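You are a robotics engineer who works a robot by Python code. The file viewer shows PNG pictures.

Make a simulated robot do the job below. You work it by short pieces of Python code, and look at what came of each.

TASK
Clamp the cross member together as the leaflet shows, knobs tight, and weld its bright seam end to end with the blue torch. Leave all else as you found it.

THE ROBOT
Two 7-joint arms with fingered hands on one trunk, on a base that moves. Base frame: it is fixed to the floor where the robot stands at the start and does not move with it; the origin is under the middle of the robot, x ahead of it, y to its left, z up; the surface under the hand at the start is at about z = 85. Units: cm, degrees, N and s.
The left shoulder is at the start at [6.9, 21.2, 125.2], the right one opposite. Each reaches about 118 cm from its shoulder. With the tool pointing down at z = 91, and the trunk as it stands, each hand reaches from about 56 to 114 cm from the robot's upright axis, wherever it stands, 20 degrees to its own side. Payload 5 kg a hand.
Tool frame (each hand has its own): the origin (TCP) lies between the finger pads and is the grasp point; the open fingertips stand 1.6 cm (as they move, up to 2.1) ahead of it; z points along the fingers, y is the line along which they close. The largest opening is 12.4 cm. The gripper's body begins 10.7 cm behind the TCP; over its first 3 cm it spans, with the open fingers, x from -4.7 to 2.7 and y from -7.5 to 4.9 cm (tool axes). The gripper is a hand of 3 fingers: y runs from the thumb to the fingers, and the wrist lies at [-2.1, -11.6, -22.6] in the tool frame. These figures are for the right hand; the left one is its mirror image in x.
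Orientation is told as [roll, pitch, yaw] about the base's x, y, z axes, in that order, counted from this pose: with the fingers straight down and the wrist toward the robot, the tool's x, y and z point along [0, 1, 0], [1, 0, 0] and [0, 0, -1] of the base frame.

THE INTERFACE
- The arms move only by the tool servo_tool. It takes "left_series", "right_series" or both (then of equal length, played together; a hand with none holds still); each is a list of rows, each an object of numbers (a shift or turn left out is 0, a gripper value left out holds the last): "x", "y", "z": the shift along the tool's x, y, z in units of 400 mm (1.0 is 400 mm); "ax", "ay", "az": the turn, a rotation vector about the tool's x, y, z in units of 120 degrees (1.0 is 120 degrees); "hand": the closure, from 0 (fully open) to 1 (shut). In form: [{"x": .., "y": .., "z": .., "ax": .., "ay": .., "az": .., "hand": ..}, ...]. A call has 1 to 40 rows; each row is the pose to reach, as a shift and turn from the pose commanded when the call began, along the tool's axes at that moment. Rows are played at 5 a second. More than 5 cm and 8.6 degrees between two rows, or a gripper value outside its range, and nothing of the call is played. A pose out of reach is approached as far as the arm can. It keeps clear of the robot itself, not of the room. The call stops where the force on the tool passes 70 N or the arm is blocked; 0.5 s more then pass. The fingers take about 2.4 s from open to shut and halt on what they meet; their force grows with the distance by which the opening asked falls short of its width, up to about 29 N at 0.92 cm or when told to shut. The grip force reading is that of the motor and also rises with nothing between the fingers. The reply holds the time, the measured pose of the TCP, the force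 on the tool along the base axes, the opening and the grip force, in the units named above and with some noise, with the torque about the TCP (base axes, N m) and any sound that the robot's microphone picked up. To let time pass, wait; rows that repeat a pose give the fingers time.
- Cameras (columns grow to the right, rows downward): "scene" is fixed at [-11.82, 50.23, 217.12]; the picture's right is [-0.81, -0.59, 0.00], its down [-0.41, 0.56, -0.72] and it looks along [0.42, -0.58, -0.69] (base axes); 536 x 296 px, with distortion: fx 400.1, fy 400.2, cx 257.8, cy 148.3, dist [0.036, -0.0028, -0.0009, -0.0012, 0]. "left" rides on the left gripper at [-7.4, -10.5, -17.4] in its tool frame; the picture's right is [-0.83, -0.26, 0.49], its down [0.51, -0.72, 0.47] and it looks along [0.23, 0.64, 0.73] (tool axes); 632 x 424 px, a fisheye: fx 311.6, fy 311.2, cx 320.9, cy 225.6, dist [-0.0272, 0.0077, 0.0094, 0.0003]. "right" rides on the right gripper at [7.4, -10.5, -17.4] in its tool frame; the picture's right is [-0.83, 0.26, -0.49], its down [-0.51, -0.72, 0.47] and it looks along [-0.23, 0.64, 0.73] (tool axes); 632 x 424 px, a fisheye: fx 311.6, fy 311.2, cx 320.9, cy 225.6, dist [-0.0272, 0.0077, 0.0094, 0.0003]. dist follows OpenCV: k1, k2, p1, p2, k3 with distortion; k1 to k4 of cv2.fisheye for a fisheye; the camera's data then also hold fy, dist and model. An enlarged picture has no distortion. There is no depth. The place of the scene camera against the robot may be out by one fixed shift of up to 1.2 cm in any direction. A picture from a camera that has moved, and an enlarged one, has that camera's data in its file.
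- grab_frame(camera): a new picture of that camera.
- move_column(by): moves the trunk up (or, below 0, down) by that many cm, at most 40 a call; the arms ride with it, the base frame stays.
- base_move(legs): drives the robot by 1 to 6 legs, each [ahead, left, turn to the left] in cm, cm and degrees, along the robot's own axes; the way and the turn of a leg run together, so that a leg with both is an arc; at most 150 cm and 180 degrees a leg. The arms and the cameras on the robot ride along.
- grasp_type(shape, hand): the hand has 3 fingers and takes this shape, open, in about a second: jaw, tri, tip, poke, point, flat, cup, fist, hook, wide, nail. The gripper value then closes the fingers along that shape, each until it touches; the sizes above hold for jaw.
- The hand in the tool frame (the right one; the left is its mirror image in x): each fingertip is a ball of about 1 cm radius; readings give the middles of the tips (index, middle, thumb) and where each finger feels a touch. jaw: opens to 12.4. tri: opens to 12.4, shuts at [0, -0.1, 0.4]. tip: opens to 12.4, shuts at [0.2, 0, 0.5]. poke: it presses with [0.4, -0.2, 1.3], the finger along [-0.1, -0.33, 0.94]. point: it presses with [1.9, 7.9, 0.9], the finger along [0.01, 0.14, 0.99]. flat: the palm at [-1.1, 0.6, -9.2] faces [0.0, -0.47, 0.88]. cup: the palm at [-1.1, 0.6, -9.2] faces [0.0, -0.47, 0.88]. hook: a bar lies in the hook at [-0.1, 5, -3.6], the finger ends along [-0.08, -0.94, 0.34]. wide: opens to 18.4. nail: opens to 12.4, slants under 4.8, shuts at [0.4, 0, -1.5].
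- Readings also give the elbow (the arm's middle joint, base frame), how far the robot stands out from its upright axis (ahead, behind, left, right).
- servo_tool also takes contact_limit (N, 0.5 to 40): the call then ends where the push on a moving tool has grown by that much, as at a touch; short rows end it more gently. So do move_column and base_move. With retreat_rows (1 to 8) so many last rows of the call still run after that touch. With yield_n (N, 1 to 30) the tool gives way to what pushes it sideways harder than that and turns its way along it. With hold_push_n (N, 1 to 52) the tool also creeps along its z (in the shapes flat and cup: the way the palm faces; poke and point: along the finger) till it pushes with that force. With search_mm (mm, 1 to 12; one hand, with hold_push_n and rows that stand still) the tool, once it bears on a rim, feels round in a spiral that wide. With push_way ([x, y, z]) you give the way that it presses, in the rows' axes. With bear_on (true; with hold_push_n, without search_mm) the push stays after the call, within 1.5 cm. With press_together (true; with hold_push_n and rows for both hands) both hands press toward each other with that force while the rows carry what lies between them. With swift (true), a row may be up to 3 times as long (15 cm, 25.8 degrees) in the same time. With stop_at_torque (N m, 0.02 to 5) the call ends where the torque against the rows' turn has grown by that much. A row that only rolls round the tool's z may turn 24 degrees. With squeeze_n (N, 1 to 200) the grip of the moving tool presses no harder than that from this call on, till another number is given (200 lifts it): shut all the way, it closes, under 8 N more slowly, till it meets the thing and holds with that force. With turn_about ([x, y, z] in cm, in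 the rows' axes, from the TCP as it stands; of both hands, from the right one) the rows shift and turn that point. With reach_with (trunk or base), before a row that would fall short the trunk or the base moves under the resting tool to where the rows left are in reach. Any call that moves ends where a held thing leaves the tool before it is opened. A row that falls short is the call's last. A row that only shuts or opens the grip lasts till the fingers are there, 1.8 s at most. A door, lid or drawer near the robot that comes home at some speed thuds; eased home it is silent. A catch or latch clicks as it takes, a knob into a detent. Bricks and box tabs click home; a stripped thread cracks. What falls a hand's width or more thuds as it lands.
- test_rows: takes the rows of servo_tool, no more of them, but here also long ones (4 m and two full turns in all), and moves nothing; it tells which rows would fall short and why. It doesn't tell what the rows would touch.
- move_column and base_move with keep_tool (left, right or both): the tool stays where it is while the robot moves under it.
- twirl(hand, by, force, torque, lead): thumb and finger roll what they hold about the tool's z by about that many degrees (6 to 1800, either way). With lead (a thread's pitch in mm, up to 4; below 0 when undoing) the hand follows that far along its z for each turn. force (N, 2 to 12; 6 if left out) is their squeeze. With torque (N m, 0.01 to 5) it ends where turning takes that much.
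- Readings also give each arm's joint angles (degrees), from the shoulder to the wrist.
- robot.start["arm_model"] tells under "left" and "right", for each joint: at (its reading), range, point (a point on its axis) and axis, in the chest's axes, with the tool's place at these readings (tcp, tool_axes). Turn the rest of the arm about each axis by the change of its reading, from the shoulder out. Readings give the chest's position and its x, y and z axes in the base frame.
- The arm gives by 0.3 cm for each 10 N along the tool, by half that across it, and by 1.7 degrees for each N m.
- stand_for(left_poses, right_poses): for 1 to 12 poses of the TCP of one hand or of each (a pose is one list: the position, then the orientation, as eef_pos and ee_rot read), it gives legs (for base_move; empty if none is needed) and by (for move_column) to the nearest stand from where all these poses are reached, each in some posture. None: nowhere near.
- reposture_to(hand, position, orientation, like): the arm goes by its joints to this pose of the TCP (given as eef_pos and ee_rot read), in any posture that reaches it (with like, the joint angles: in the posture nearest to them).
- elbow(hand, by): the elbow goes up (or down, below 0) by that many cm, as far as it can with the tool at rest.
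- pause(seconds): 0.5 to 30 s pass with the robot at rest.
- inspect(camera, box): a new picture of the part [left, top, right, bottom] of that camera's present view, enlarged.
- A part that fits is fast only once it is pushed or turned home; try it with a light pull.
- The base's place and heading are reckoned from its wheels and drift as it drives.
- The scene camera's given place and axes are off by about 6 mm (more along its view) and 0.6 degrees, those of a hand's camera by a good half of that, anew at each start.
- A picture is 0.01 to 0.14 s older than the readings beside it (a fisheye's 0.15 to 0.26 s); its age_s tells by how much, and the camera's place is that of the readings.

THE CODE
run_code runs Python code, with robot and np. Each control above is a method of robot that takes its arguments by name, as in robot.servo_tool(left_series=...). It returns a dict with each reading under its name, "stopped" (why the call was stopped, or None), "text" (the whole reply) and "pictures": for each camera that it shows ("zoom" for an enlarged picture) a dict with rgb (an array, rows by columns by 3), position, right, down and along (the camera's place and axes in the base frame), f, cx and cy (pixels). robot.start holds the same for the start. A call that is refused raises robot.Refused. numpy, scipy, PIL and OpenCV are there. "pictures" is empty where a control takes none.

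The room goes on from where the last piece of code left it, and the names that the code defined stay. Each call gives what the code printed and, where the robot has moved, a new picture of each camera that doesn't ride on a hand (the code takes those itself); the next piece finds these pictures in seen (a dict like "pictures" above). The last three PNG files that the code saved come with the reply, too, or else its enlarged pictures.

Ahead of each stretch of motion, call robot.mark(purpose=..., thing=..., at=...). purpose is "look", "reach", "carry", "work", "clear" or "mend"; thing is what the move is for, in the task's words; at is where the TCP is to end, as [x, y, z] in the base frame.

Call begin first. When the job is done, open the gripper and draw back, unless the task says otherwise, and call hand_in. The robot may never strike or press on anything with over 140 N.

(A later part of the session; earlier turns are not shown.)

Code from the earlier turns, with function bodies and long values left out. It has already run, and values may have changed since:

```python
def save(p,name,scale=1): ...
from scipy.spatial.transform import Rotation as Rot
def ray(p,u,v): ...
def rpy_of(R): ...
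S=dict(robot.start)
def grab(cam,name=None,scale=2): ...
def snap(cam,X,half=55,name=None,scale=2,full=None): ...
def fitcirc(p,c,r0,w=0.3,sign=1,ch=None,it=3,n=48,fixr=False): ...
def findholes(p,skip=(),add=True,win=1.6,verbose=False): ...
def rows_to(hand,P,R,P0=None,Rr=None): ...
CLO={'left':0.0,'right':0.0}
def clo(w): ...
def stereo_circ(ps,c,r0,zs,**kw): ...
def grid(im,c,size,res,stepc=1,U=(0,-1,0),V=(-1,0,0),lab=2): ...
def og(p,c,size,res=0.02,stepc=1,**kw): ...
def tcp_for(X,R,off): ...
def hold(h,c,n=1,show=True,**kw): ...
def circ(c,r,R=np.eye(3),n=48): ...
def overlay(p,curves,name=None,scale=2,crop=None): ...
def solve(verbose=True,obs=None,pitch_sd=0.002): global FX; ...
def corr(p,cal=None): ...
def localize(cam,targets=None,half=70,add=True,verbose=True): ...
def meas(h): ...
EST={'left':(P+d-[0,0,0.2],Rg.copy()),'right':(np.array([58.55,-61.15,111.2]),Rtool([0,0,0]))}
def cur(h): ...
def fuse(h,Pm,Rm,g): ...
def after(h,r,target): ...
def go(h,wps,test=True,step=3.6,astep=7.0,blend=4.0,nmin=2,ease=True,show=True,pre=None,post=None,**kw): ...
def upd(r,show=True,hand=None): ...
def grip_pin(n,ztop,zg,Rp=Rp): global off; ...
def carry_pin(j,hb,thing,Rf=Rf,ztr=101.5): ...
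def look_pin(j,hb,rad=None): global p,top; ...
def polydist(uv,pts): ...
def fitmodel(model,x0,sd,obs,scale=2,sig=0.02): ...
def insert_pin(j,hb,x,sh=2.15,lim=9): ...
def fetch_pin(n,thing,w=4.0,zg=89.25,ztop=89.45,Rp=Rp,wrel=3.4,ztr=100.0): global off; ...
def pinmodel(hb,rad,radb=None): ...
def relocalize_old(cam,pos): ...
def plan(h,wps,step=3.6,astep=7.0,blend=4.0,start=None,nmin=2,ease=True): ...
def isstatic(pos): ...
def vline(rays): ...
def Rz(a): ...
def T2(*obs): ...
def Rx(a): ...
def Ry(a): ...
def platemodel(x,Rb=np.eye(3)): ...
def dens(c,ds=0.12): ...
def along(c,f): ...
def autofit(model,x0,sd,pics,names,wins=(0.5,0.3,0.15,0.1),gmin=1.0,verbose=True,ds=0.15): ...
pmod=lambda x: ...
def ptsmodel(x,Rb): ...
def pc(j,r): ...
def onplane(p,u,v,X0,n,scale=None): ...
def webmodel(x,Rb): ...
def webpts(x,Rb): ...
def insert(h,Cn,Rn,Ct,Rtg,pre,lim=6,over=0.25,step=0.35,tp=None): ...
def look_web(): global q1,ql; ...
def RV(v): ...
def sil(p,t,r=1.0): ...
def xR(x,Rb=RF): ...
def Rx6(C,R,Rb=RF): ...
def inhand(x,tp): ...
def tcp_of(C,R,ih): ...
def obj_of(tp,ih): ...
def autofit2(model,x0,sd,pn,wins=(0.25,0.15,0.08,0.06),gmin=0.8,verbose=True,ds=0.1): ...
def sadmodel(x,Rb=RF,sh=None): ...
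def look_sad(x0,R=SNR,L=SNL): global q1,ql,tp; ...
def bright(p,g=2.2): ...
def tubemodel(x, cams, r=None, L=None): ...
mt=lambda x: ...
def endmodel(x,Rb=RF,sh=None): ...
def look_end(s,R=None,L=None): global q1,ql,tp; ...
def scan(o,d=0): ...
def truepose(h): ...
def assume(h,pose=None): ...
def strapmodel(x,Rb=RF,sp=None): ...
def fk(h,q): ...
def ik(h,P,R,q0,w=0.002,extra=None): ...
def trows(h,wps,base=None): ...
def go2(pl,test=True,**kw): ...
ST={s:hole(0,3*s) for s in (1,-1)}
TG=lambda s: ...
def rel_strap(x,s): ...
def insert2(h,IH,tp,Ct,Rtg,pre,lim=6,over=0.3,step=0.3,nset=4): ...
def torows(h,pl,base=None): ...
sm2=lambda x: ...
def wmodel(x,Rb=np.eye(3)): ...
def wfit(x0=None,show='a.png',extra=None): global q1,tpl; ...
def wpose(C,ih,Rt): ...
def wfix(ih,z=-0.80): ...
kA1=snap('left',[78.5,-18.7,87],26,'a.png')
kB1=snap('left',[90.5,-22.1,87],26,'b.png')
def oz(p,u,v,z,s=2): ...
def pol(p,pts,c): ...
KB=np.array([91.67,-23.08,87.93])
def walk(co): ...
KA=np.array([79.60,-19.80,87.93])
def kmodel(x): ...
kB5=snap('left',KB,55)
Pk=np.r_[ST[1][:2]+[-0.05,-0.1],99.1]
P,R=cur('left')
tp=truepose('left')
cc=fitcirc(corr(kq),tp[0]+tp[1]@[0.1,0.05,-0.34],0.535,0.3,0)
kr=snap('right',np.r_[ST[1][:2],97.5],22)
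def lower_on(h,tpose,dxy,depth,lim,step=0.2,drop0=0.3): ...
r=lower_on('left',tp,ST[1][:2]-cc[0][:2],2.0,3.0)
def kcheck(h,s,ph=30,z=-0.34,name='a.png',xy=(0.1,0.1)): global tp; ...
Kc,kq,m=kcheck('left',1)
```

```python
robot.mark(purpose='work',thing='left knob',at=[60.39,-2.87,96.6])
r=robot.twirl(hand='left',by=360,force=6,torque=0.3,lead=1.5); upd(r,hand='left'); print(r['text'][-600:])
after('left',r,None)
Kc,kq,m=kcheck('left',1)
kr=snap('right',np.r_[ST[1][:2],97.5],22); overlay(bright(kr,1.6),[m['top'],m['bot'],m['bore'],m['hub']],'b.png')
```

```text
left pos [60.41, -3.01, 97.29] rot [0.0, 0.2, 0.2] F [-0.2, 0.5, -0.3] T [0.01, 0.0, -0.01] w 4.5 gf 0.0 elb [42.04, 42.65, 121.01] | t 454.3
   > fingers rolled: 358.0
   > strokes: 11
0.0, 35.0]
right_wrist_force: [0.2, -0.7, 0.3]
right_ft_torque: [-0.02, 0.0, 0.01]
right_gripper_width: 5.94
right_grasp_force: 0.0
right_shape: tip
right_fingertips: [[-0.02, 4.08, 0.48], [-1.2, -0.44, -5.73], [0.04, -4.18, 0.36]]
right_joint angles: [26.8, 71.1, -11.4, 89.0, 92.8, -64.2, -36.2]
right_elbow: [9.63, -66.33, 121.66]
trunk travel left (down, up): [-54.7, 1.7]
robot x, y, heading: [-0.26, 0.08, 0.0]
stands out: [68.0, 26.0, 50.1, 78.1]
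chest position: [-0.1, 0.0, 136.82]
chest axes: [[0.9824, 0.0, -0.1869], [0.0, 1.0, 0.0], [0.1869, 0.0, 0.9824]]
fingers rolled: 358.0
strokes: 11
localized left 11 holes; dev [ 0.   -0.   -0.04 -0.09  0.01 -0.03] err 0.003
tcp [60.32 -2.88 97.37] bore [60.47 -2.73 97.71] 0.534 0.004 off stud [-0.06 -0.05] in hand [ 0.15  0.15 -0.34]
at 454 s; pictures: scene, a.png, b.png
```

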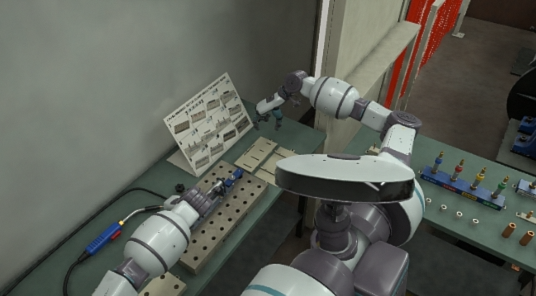

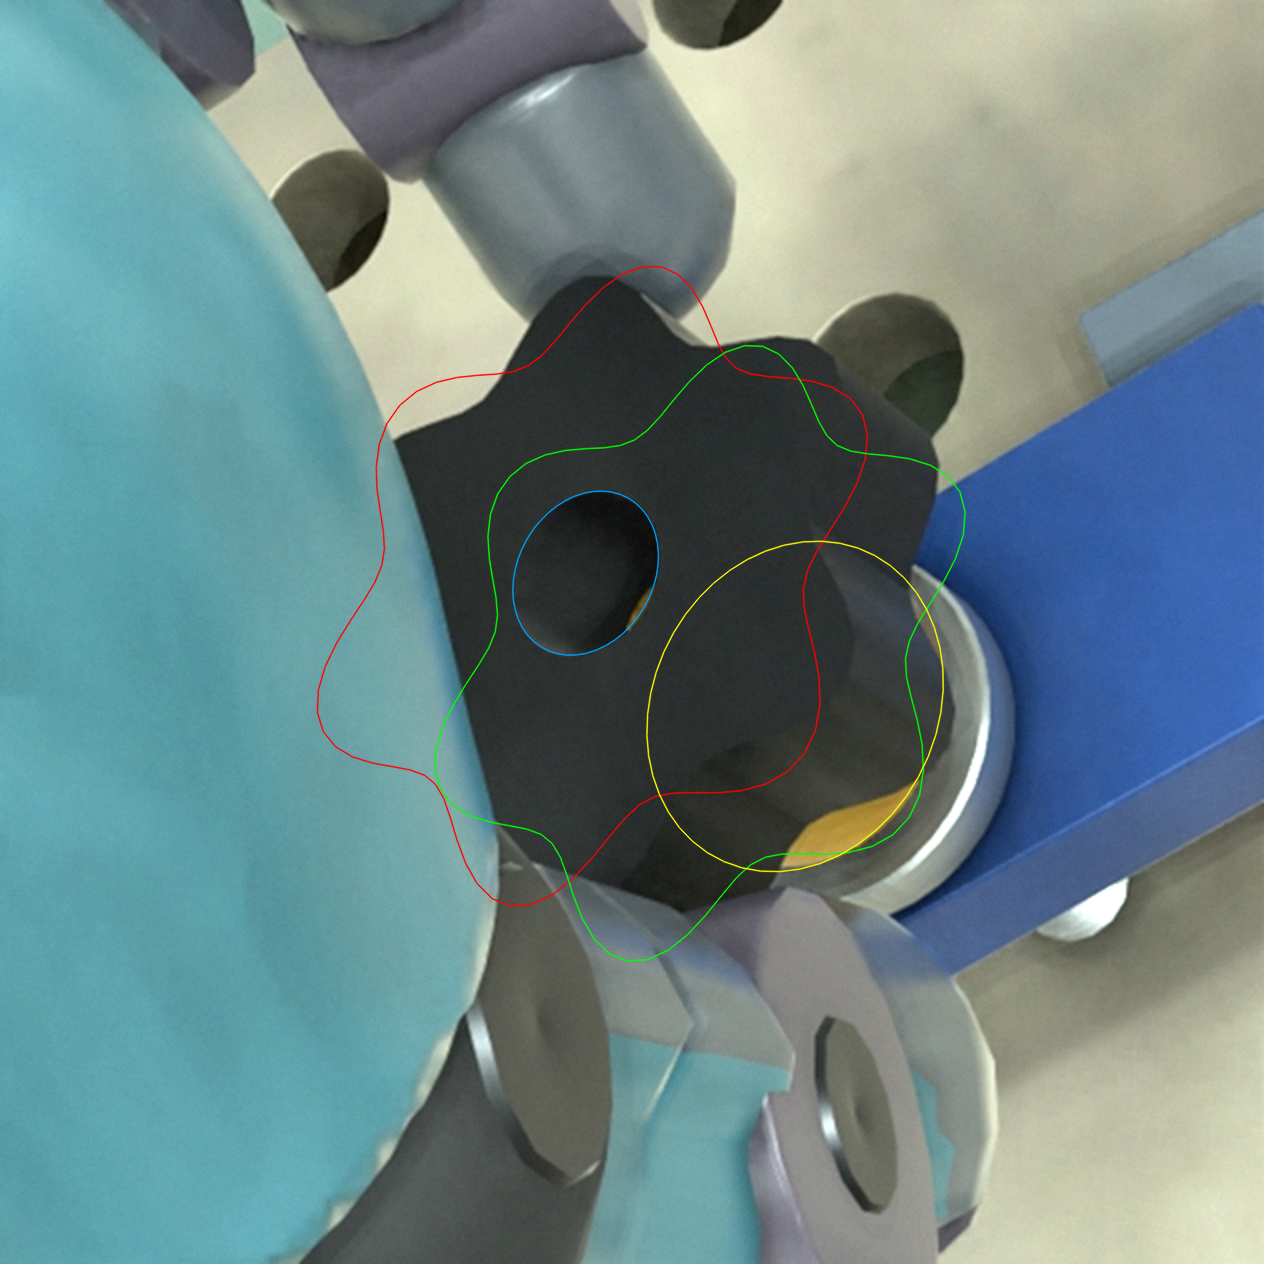

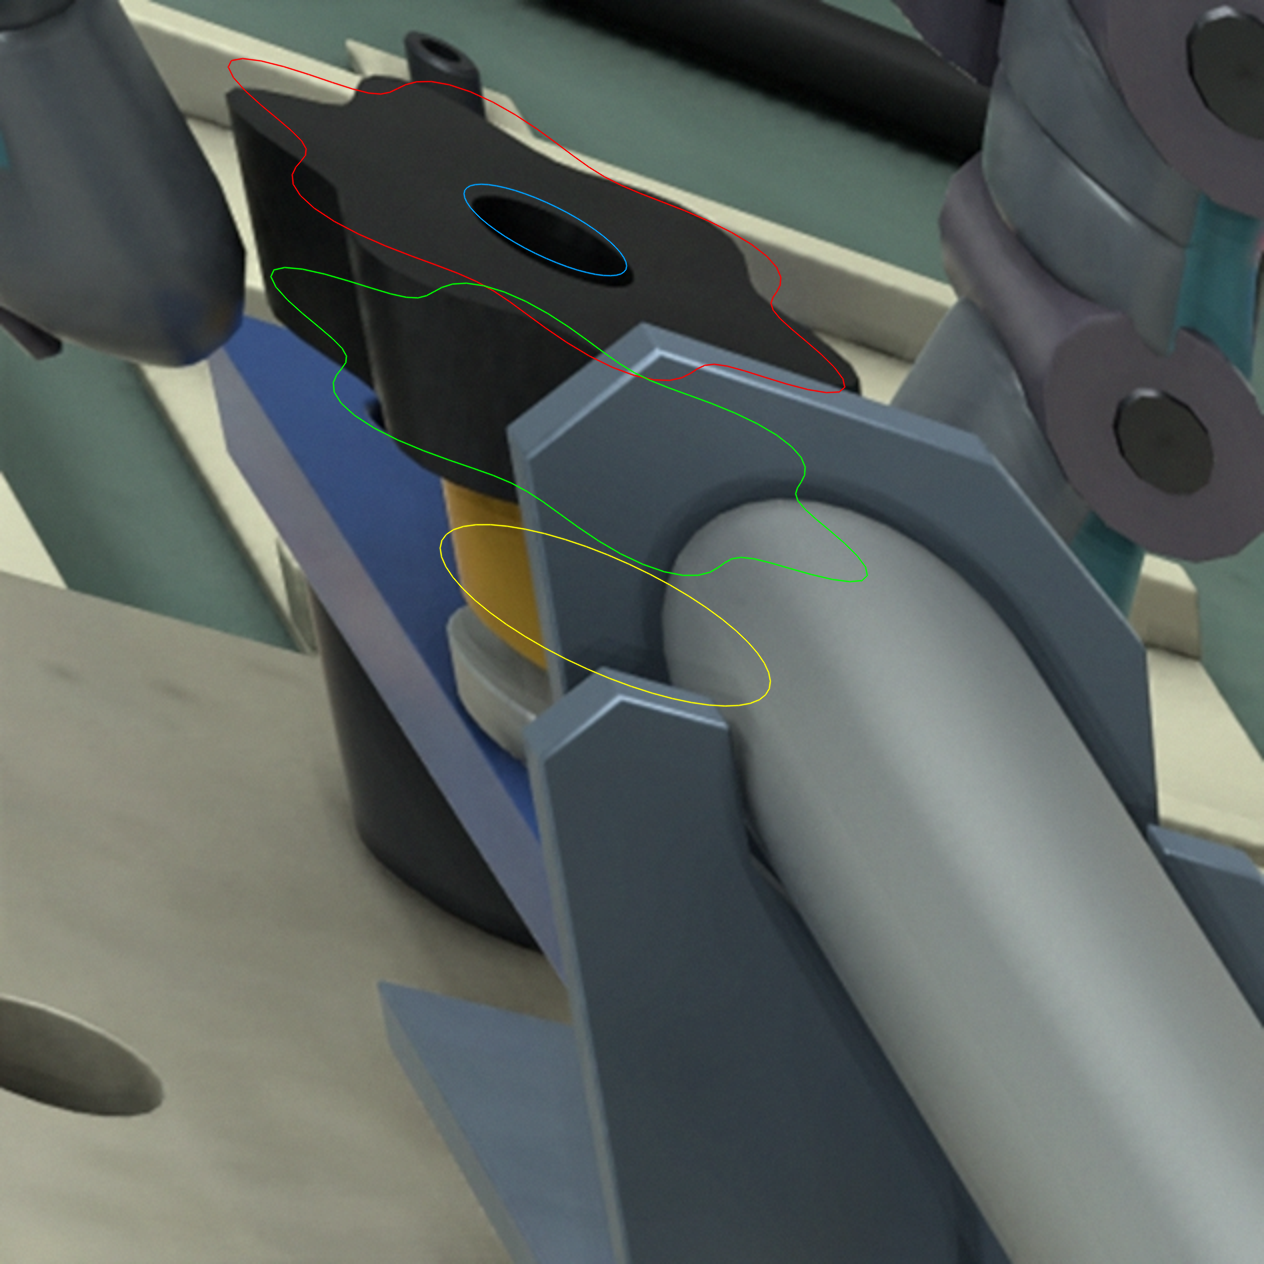

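```python
def kheight(p_,s,z0):
    cc=fitcirc(corr(p_),np.r_[ST[s][:2],z0],0.535,0.25,0); o=corr(p_)['position']; d=cc[0]-o
    t=((ST[s][:2]-o[:2])@d[:2])/(d[:2]@d[:2]); X=o+t*d; return X,cc[1],cc[2]
print(kheight(kq,1,97.6),kheight(kr,1,97.6))
r=robot.twirl(hand='left',by=960,force=6,torque=0.3,lead=1.8); upd(r,hand='left'); after('left',r,None)
kr=snap('right',np.r_[ST[1][:2],97.5],22,'b.png'); print(kheight(kr,1,97.2))
localize('left',targets=TG(1),half=55,add=False); tp=truepose('left'); kq=snap('left',tp[0],55); save(bright(kq,2),'a.png',2); print(tp[0],kheight(kq,1,97.2))
```

```text
(array([60.54, -2.68, 97.6 ]), np.float64(0.537595721495481), np.float64(0.004277860277801304)) (array([60.52, -2.68, 97.62]), np.float64(0.5324523397093957), np.float64(0.00362346310730588))
left pos [60.23, -3.13, 96.82] rot [0.0, 0.1, 0.2] F [-0.14, -0.07, 0.04] T [-0.02, 0.01, -0.02] w 4.75 gf 0.0 elb [41.92, 42.72, 120.3] | t 514.0
   > fingers rolled: 958.0
   > strokes: 29
(array([60.52, -2.68, 97.22]), np.float64(0.5304942931807827), np.float64(0.006582297009728122))
localized left 11 holes; dev [ 0.03  0.03  0.02 -0.12  0.03  0.01] err 0.002
[60.34 -2.89 96.94] (array([60.54, -2.69, 97.2 ]), np.float64(0.5364018423157677), np.float64(0.00297905972760093))
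at 514 s; pictures: scene, b.png, a.png
```

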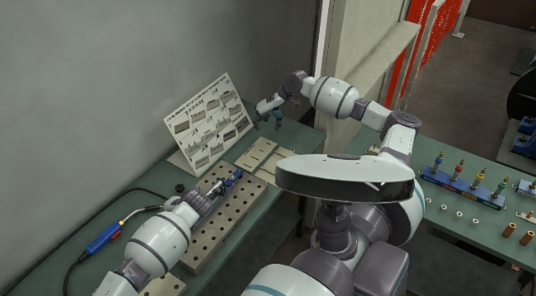

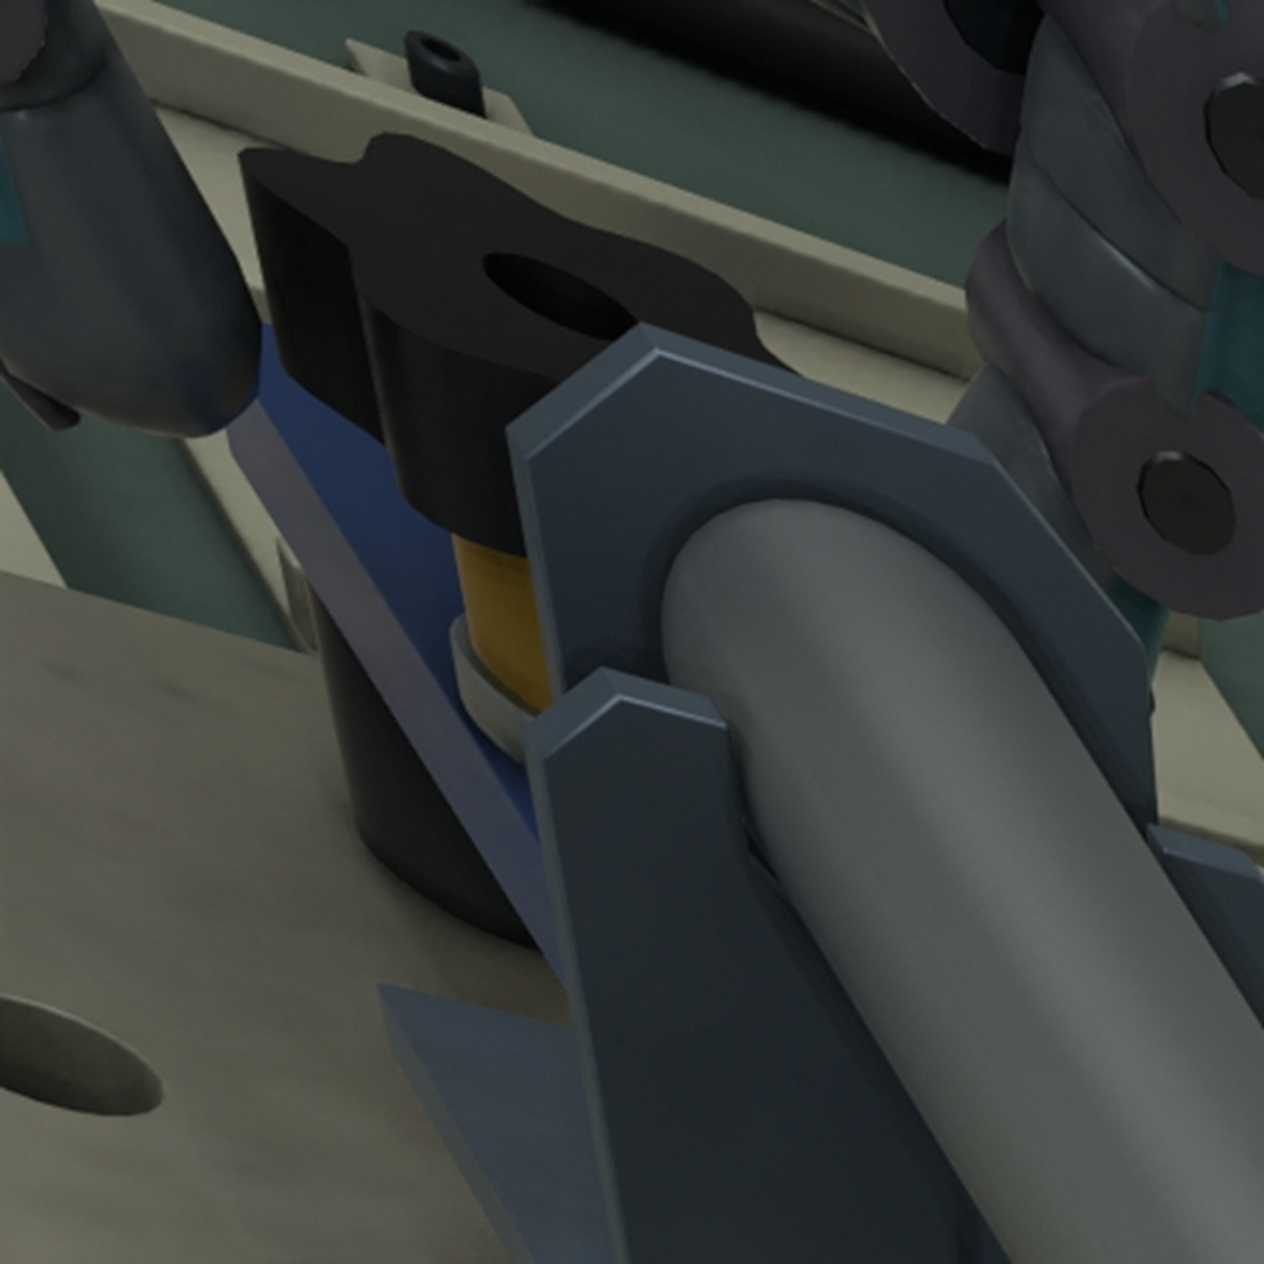

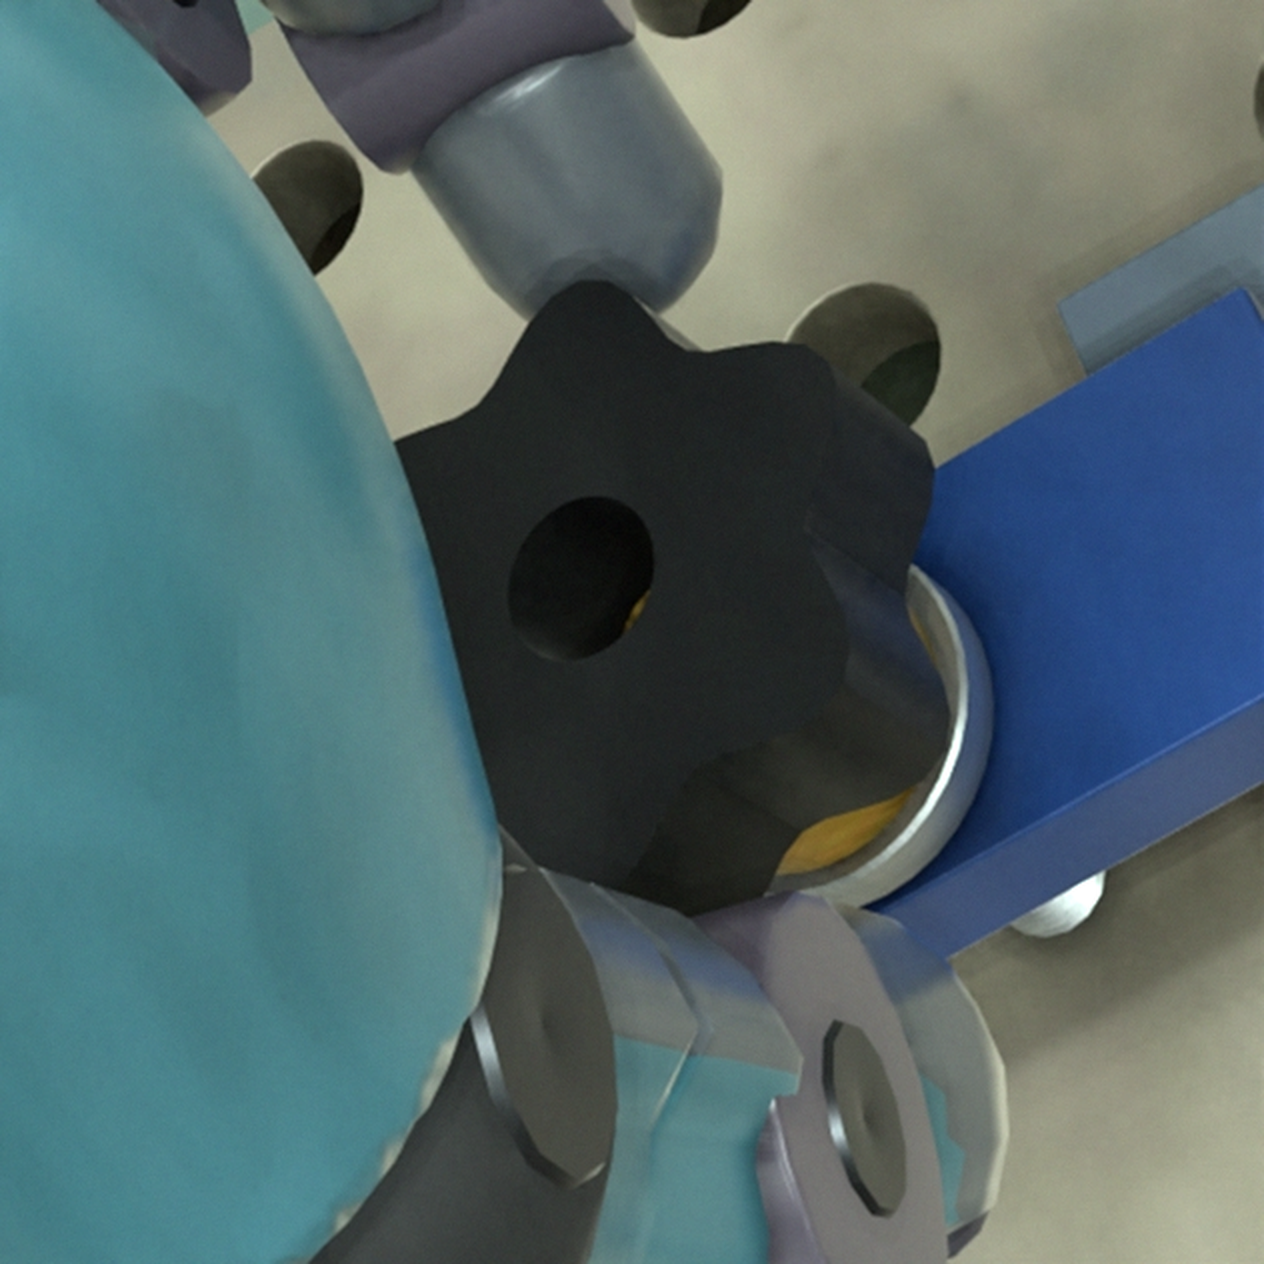

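```python
r=robot.twirl(hand='left',by=900,force=6,torque=1.0,lead=1.5); upd(r,hand='left'); after('left',r,None)
kr=snap('right',np.r_[ST[1][:2],97.5],22,'b.png')
localize('left',targets=TG(1),half=55,add=False); tp=truepose('left'); kq=snap('left',tp[0],55); save(bright(kq,2),'a.png',2); print(tp[0],kheight(kq,1,97.0))
```

```text
left pos [58.73, -1.69, 96.82] rot [0.2, -0.7, -124.0] F [-0.63, 2.53, 0.16] T [0.01, 0.02, -0.01] w 4.92 gf 0.1 elb [40.02, 41.18, 115.12] | t 582.1
   > fingers rolled: 644.0
   > strokes: 18
localized left 20 holes; dev [ 0.05 -0.11 -0.03 -0.01 -0.04 -0.03] err 0.003
[58.93 -1.78 96.91] (array([60.56, -2.68, 97.11]), np.float64(0.665766006798003), np.float64(0.06205465903351992))
at 582 s; pictures: scene, b.png, a.png
```

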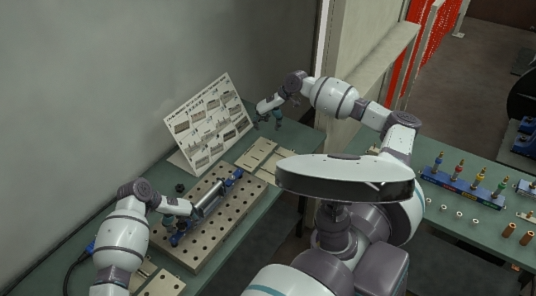

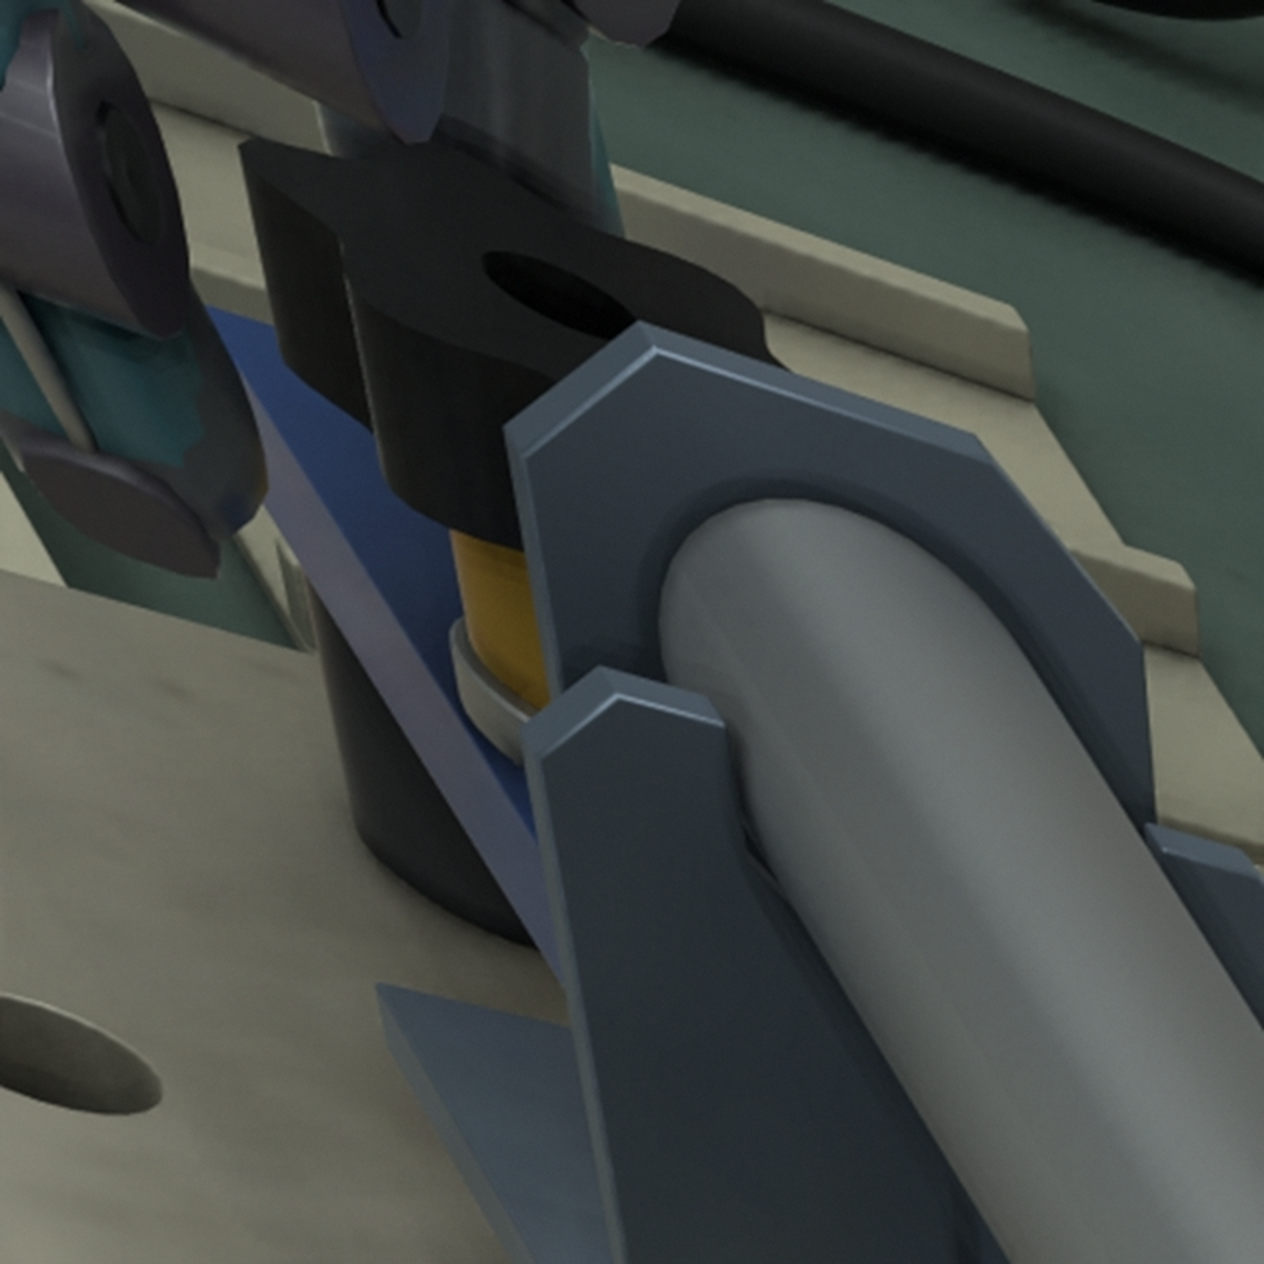

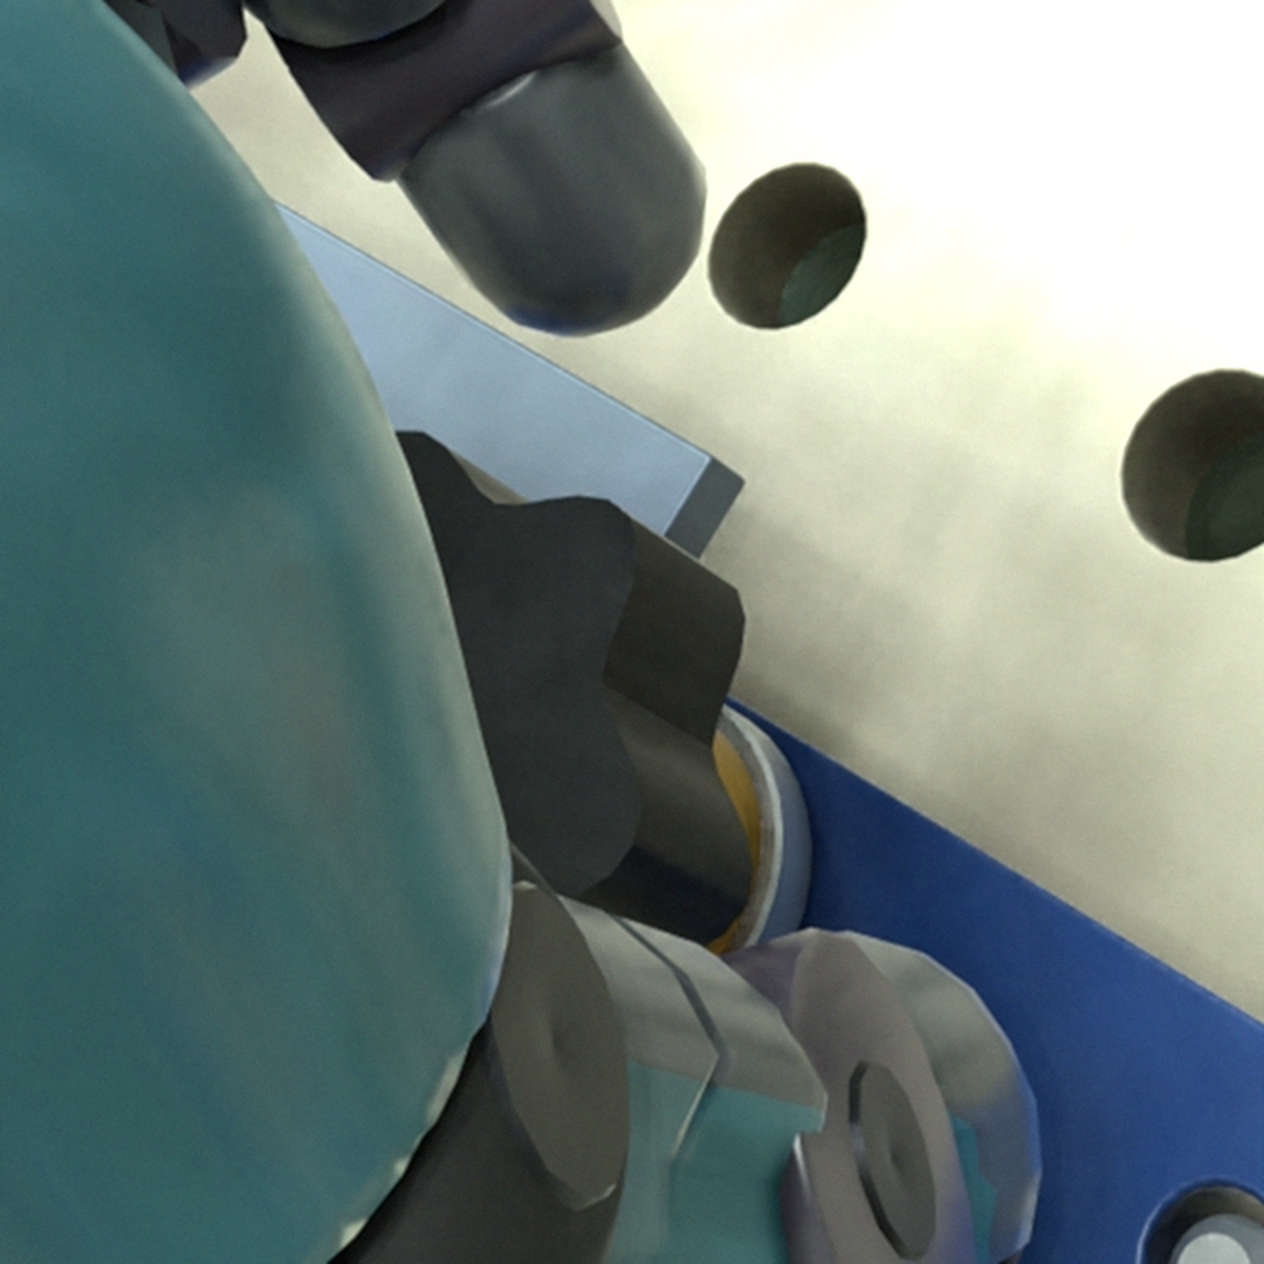

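```python
print(r['stopped']); print(r['text']); print([k for k in r])
print(kheight(kr,1,97.2))
f=grab('left','a.png'); k2=snap('left',np.r_[ST[1][:2],94.2],30); save(bright(k2,1.3),'b.png',2); fR=grab('right','c.png')
```

```text
None
clock: 582.1
left_eef_pos: [58.73, -1.69, 96.82]
left_ee_rot: [0.2, -0.7, -124.0]
left_wrist_force: [0.0, -0.5, 0.9]
left_mean force: [-0.63, 2.53, 0.16]
left_ft_torque: [0.01, 0.02, -0.01]
left_gripper_width: 4.92
left_grasp_force: 0.1
left_shape: tip
left_fingertips: [[-0.05, 3.42, 0.48], [1.32, -0.52, -5.71], [0.02, -3.48, 0.25]]
left_joint angles: [69.7, 28.9, -66.6, 92.2, 97.9, -82.8, -68.3]
left_elbow: [40.02, 41.18, 115.12]
right_eef_pos: [62.04, -59.04, 101.99]
right_ee_rot: [0.3, 0.0, 35.0]
right_wrist_force: [0.2, 0.2, 0.7]
right_mean force: [0.05, -0.01, -0.16]
right_ft_torque: [0.0, 0.03, 0.01]
right_gripper_width: 5.94
right_grasp_force: 0.2
right_shape: tip
right_fingertips: [[-0.02, 4.08, 0.48], [-1.2, -0.44, -5.73], [0.04, -4.18, 0.36]]
right_joint angles: [26.8, 71.0, -11.4, 88.9, 92.7, -64.2, -36.3]
right_elbow: [9.63, -66.33, 121.66]
trunk travel left (down, up): [-54.7, 1.7]
robot x, y, heading: [-0.26, 0.08, 0.0]
stands out: [73.8, 26.0, 50.6, 78.0]
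chest position: [-0.13, 0.01, 136.85]
chest axes: [[0.9826, 0.0, -0.1856], [0.0, 1.0, -0.0001], [0.1856, 0.0001, 0.9826]]
fingers rolled: 644.0
strokes: 18
['stopped', 'text', 'clock', 'left_eef_pos', 'left_ee_rot', 'left_wrist_force', 'left_mean force', 'left_ft_torque', 'left_gripper_width', 'left_grasp_force', 'left_shape', 'left_fingertips', 'left_joint angles', 'left_elbow', 'right_eef_pos', 'right_ee_rot', 'right_wrist_force', 'right_mean force', 'right_ft_torque', 'right_gripper_width', 'right_grasp_force', 'right_shape', 'right_fingertips', 'right_joint angles', 'right_elbow', 'trunk travel left (down, up)', 'robot x, y, heading', 'stands out', 'chest position', 'chest axes', 'fingers rolled', 'strokes', 'pictures']
(array([60.5 , -2.68, 97.23]), np.float64(0.5288927865219994), np.float64(0.00780169404848674))
at 582 s; pictures: a.png, b.png, c.png
```

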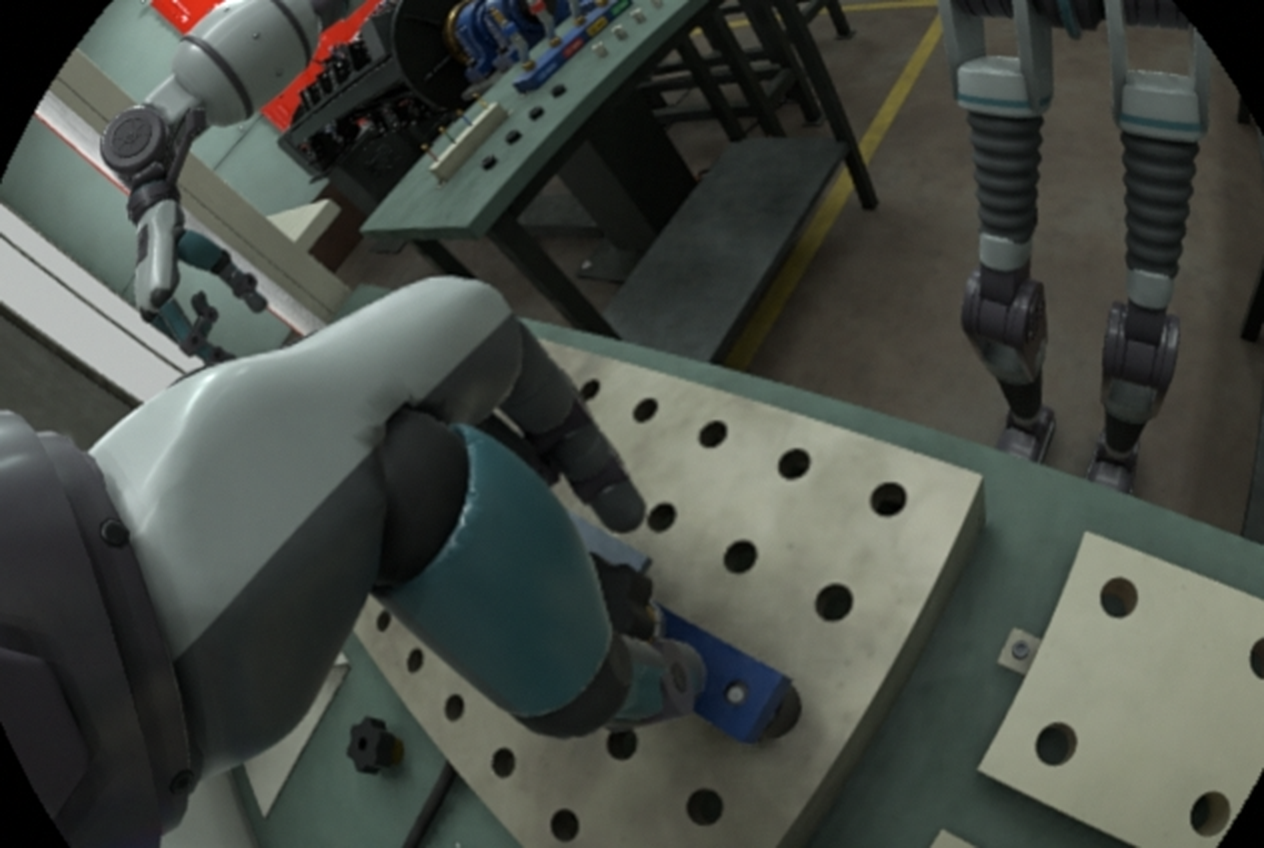

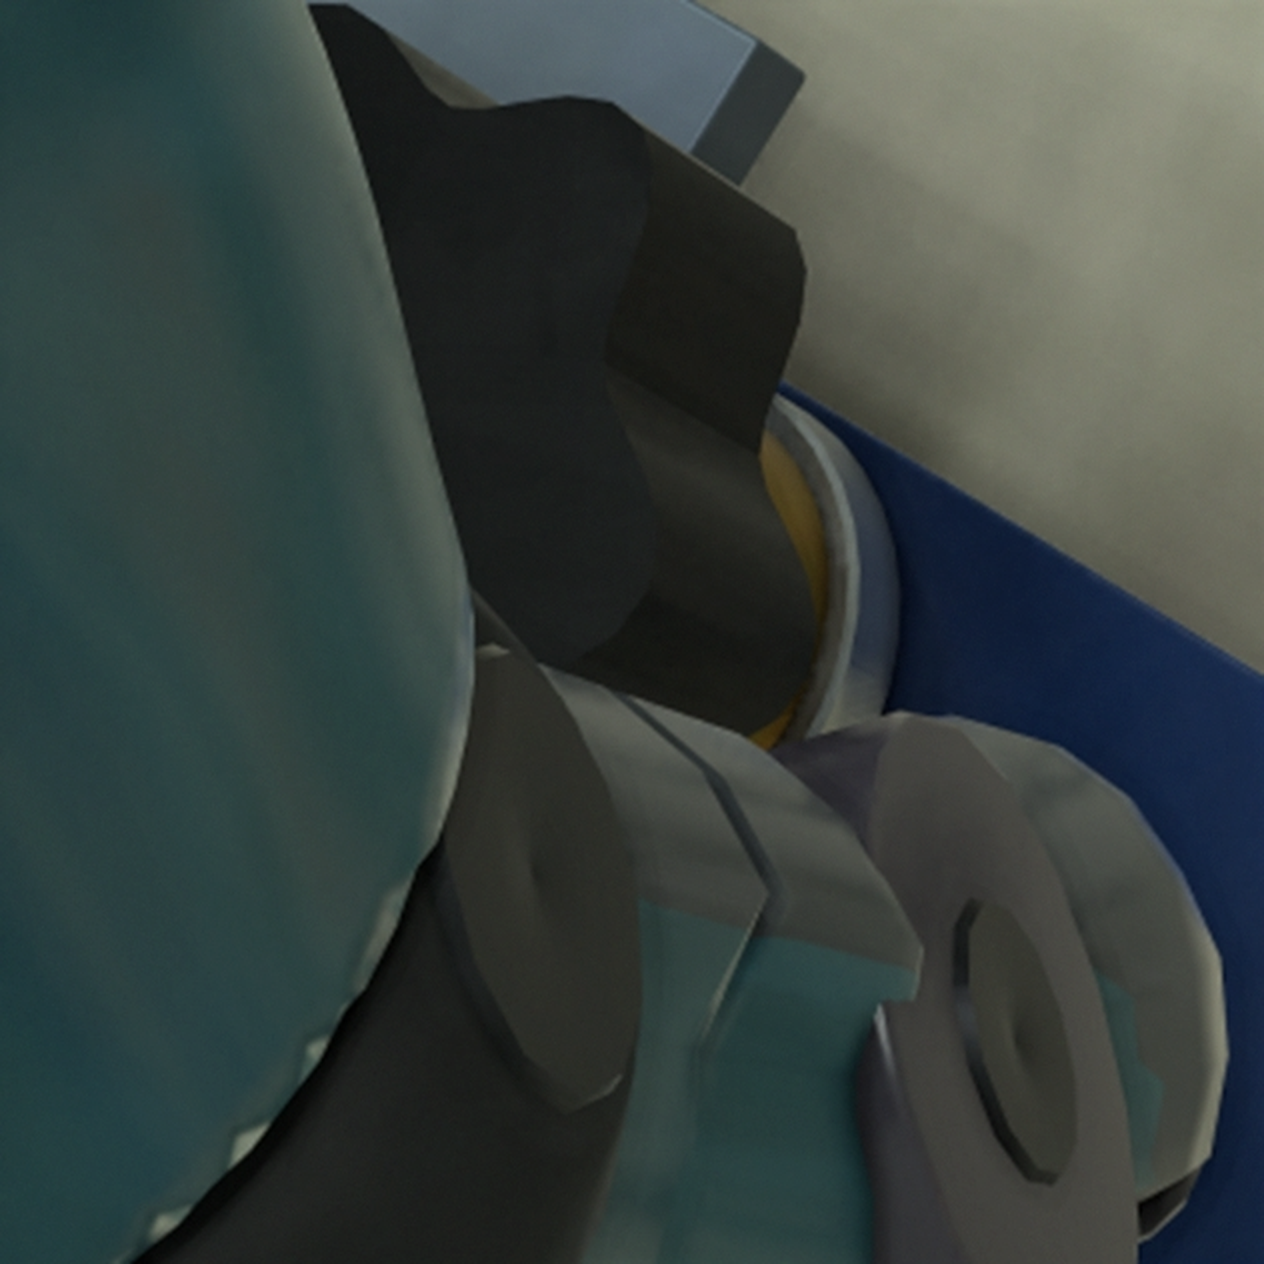

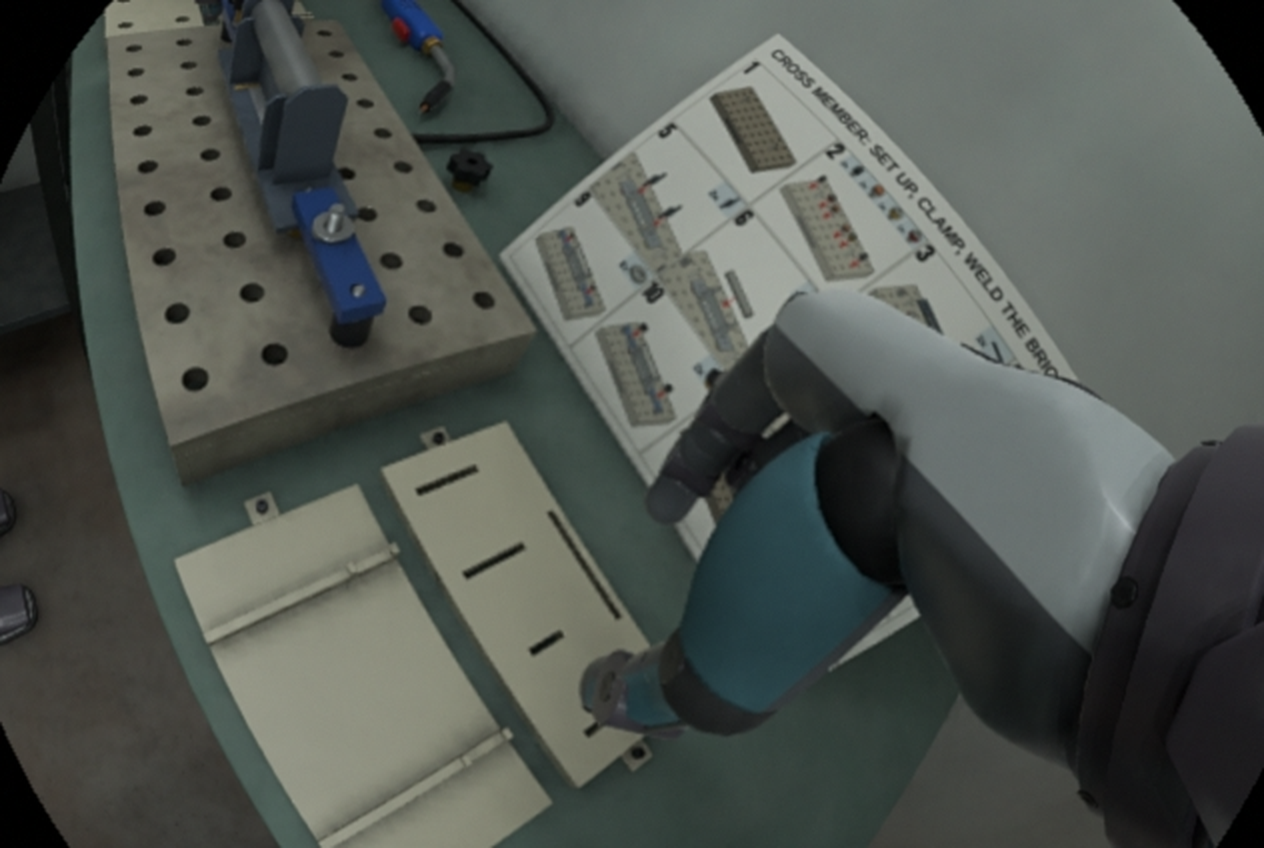

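```python
def axdist(p_,u,v,C):
    o,d=ray(corr(p_),(u+.5)/2-.5,(v+.5)/2-.5); t=((np.array(C[:2])-o[:2])@d[:2])/(d[:2]@d[:2]); X=o+t*d; return np.hypot(*(X[:2]-C[:2])).round(3),X[2].round(3)
print('hub silhouettes',axdist(kB1,541,790,KB),axdist(kB1,799,720,KB),axdist(kA1,546,735,KA),axdist(kA1,861,690,KA))
cs=[circ(np.r_[KB[:2],z],rr) for z,rr in ((85.0,1.0),(85.1,1.1),(84.8,1.0))]
overlay(bright(kB1,2.5),cs,'a.png',scale=4,crop=(900,1200,1800,1900))
c0=ST[1][:2]
kr2=snap('right',np.r_[c0+[-0.9,-0.4],94.3],7)
overlay(bright(kr2,1.8),[circ(np.r_[c0,94.04],1.08),circ(np.r_[c0,94.3],1.08),circ(np.r_[c0,94.04],1.22),circ(np.r_[c0,93.62],1.28)],'b.png'); save(bright(kr2,1.8),'c.png',2)
```

```text
hub silhouettes (np.float64(1.114), np.float64(85.31)) (np.float64(1.087), np.float64(85.235)) (np.float64(1.099), np.float64(85.315)) (np.float64(1.087), np.float64(85.122))
at 582 s; pictures: a.png, b.png, c.png
```

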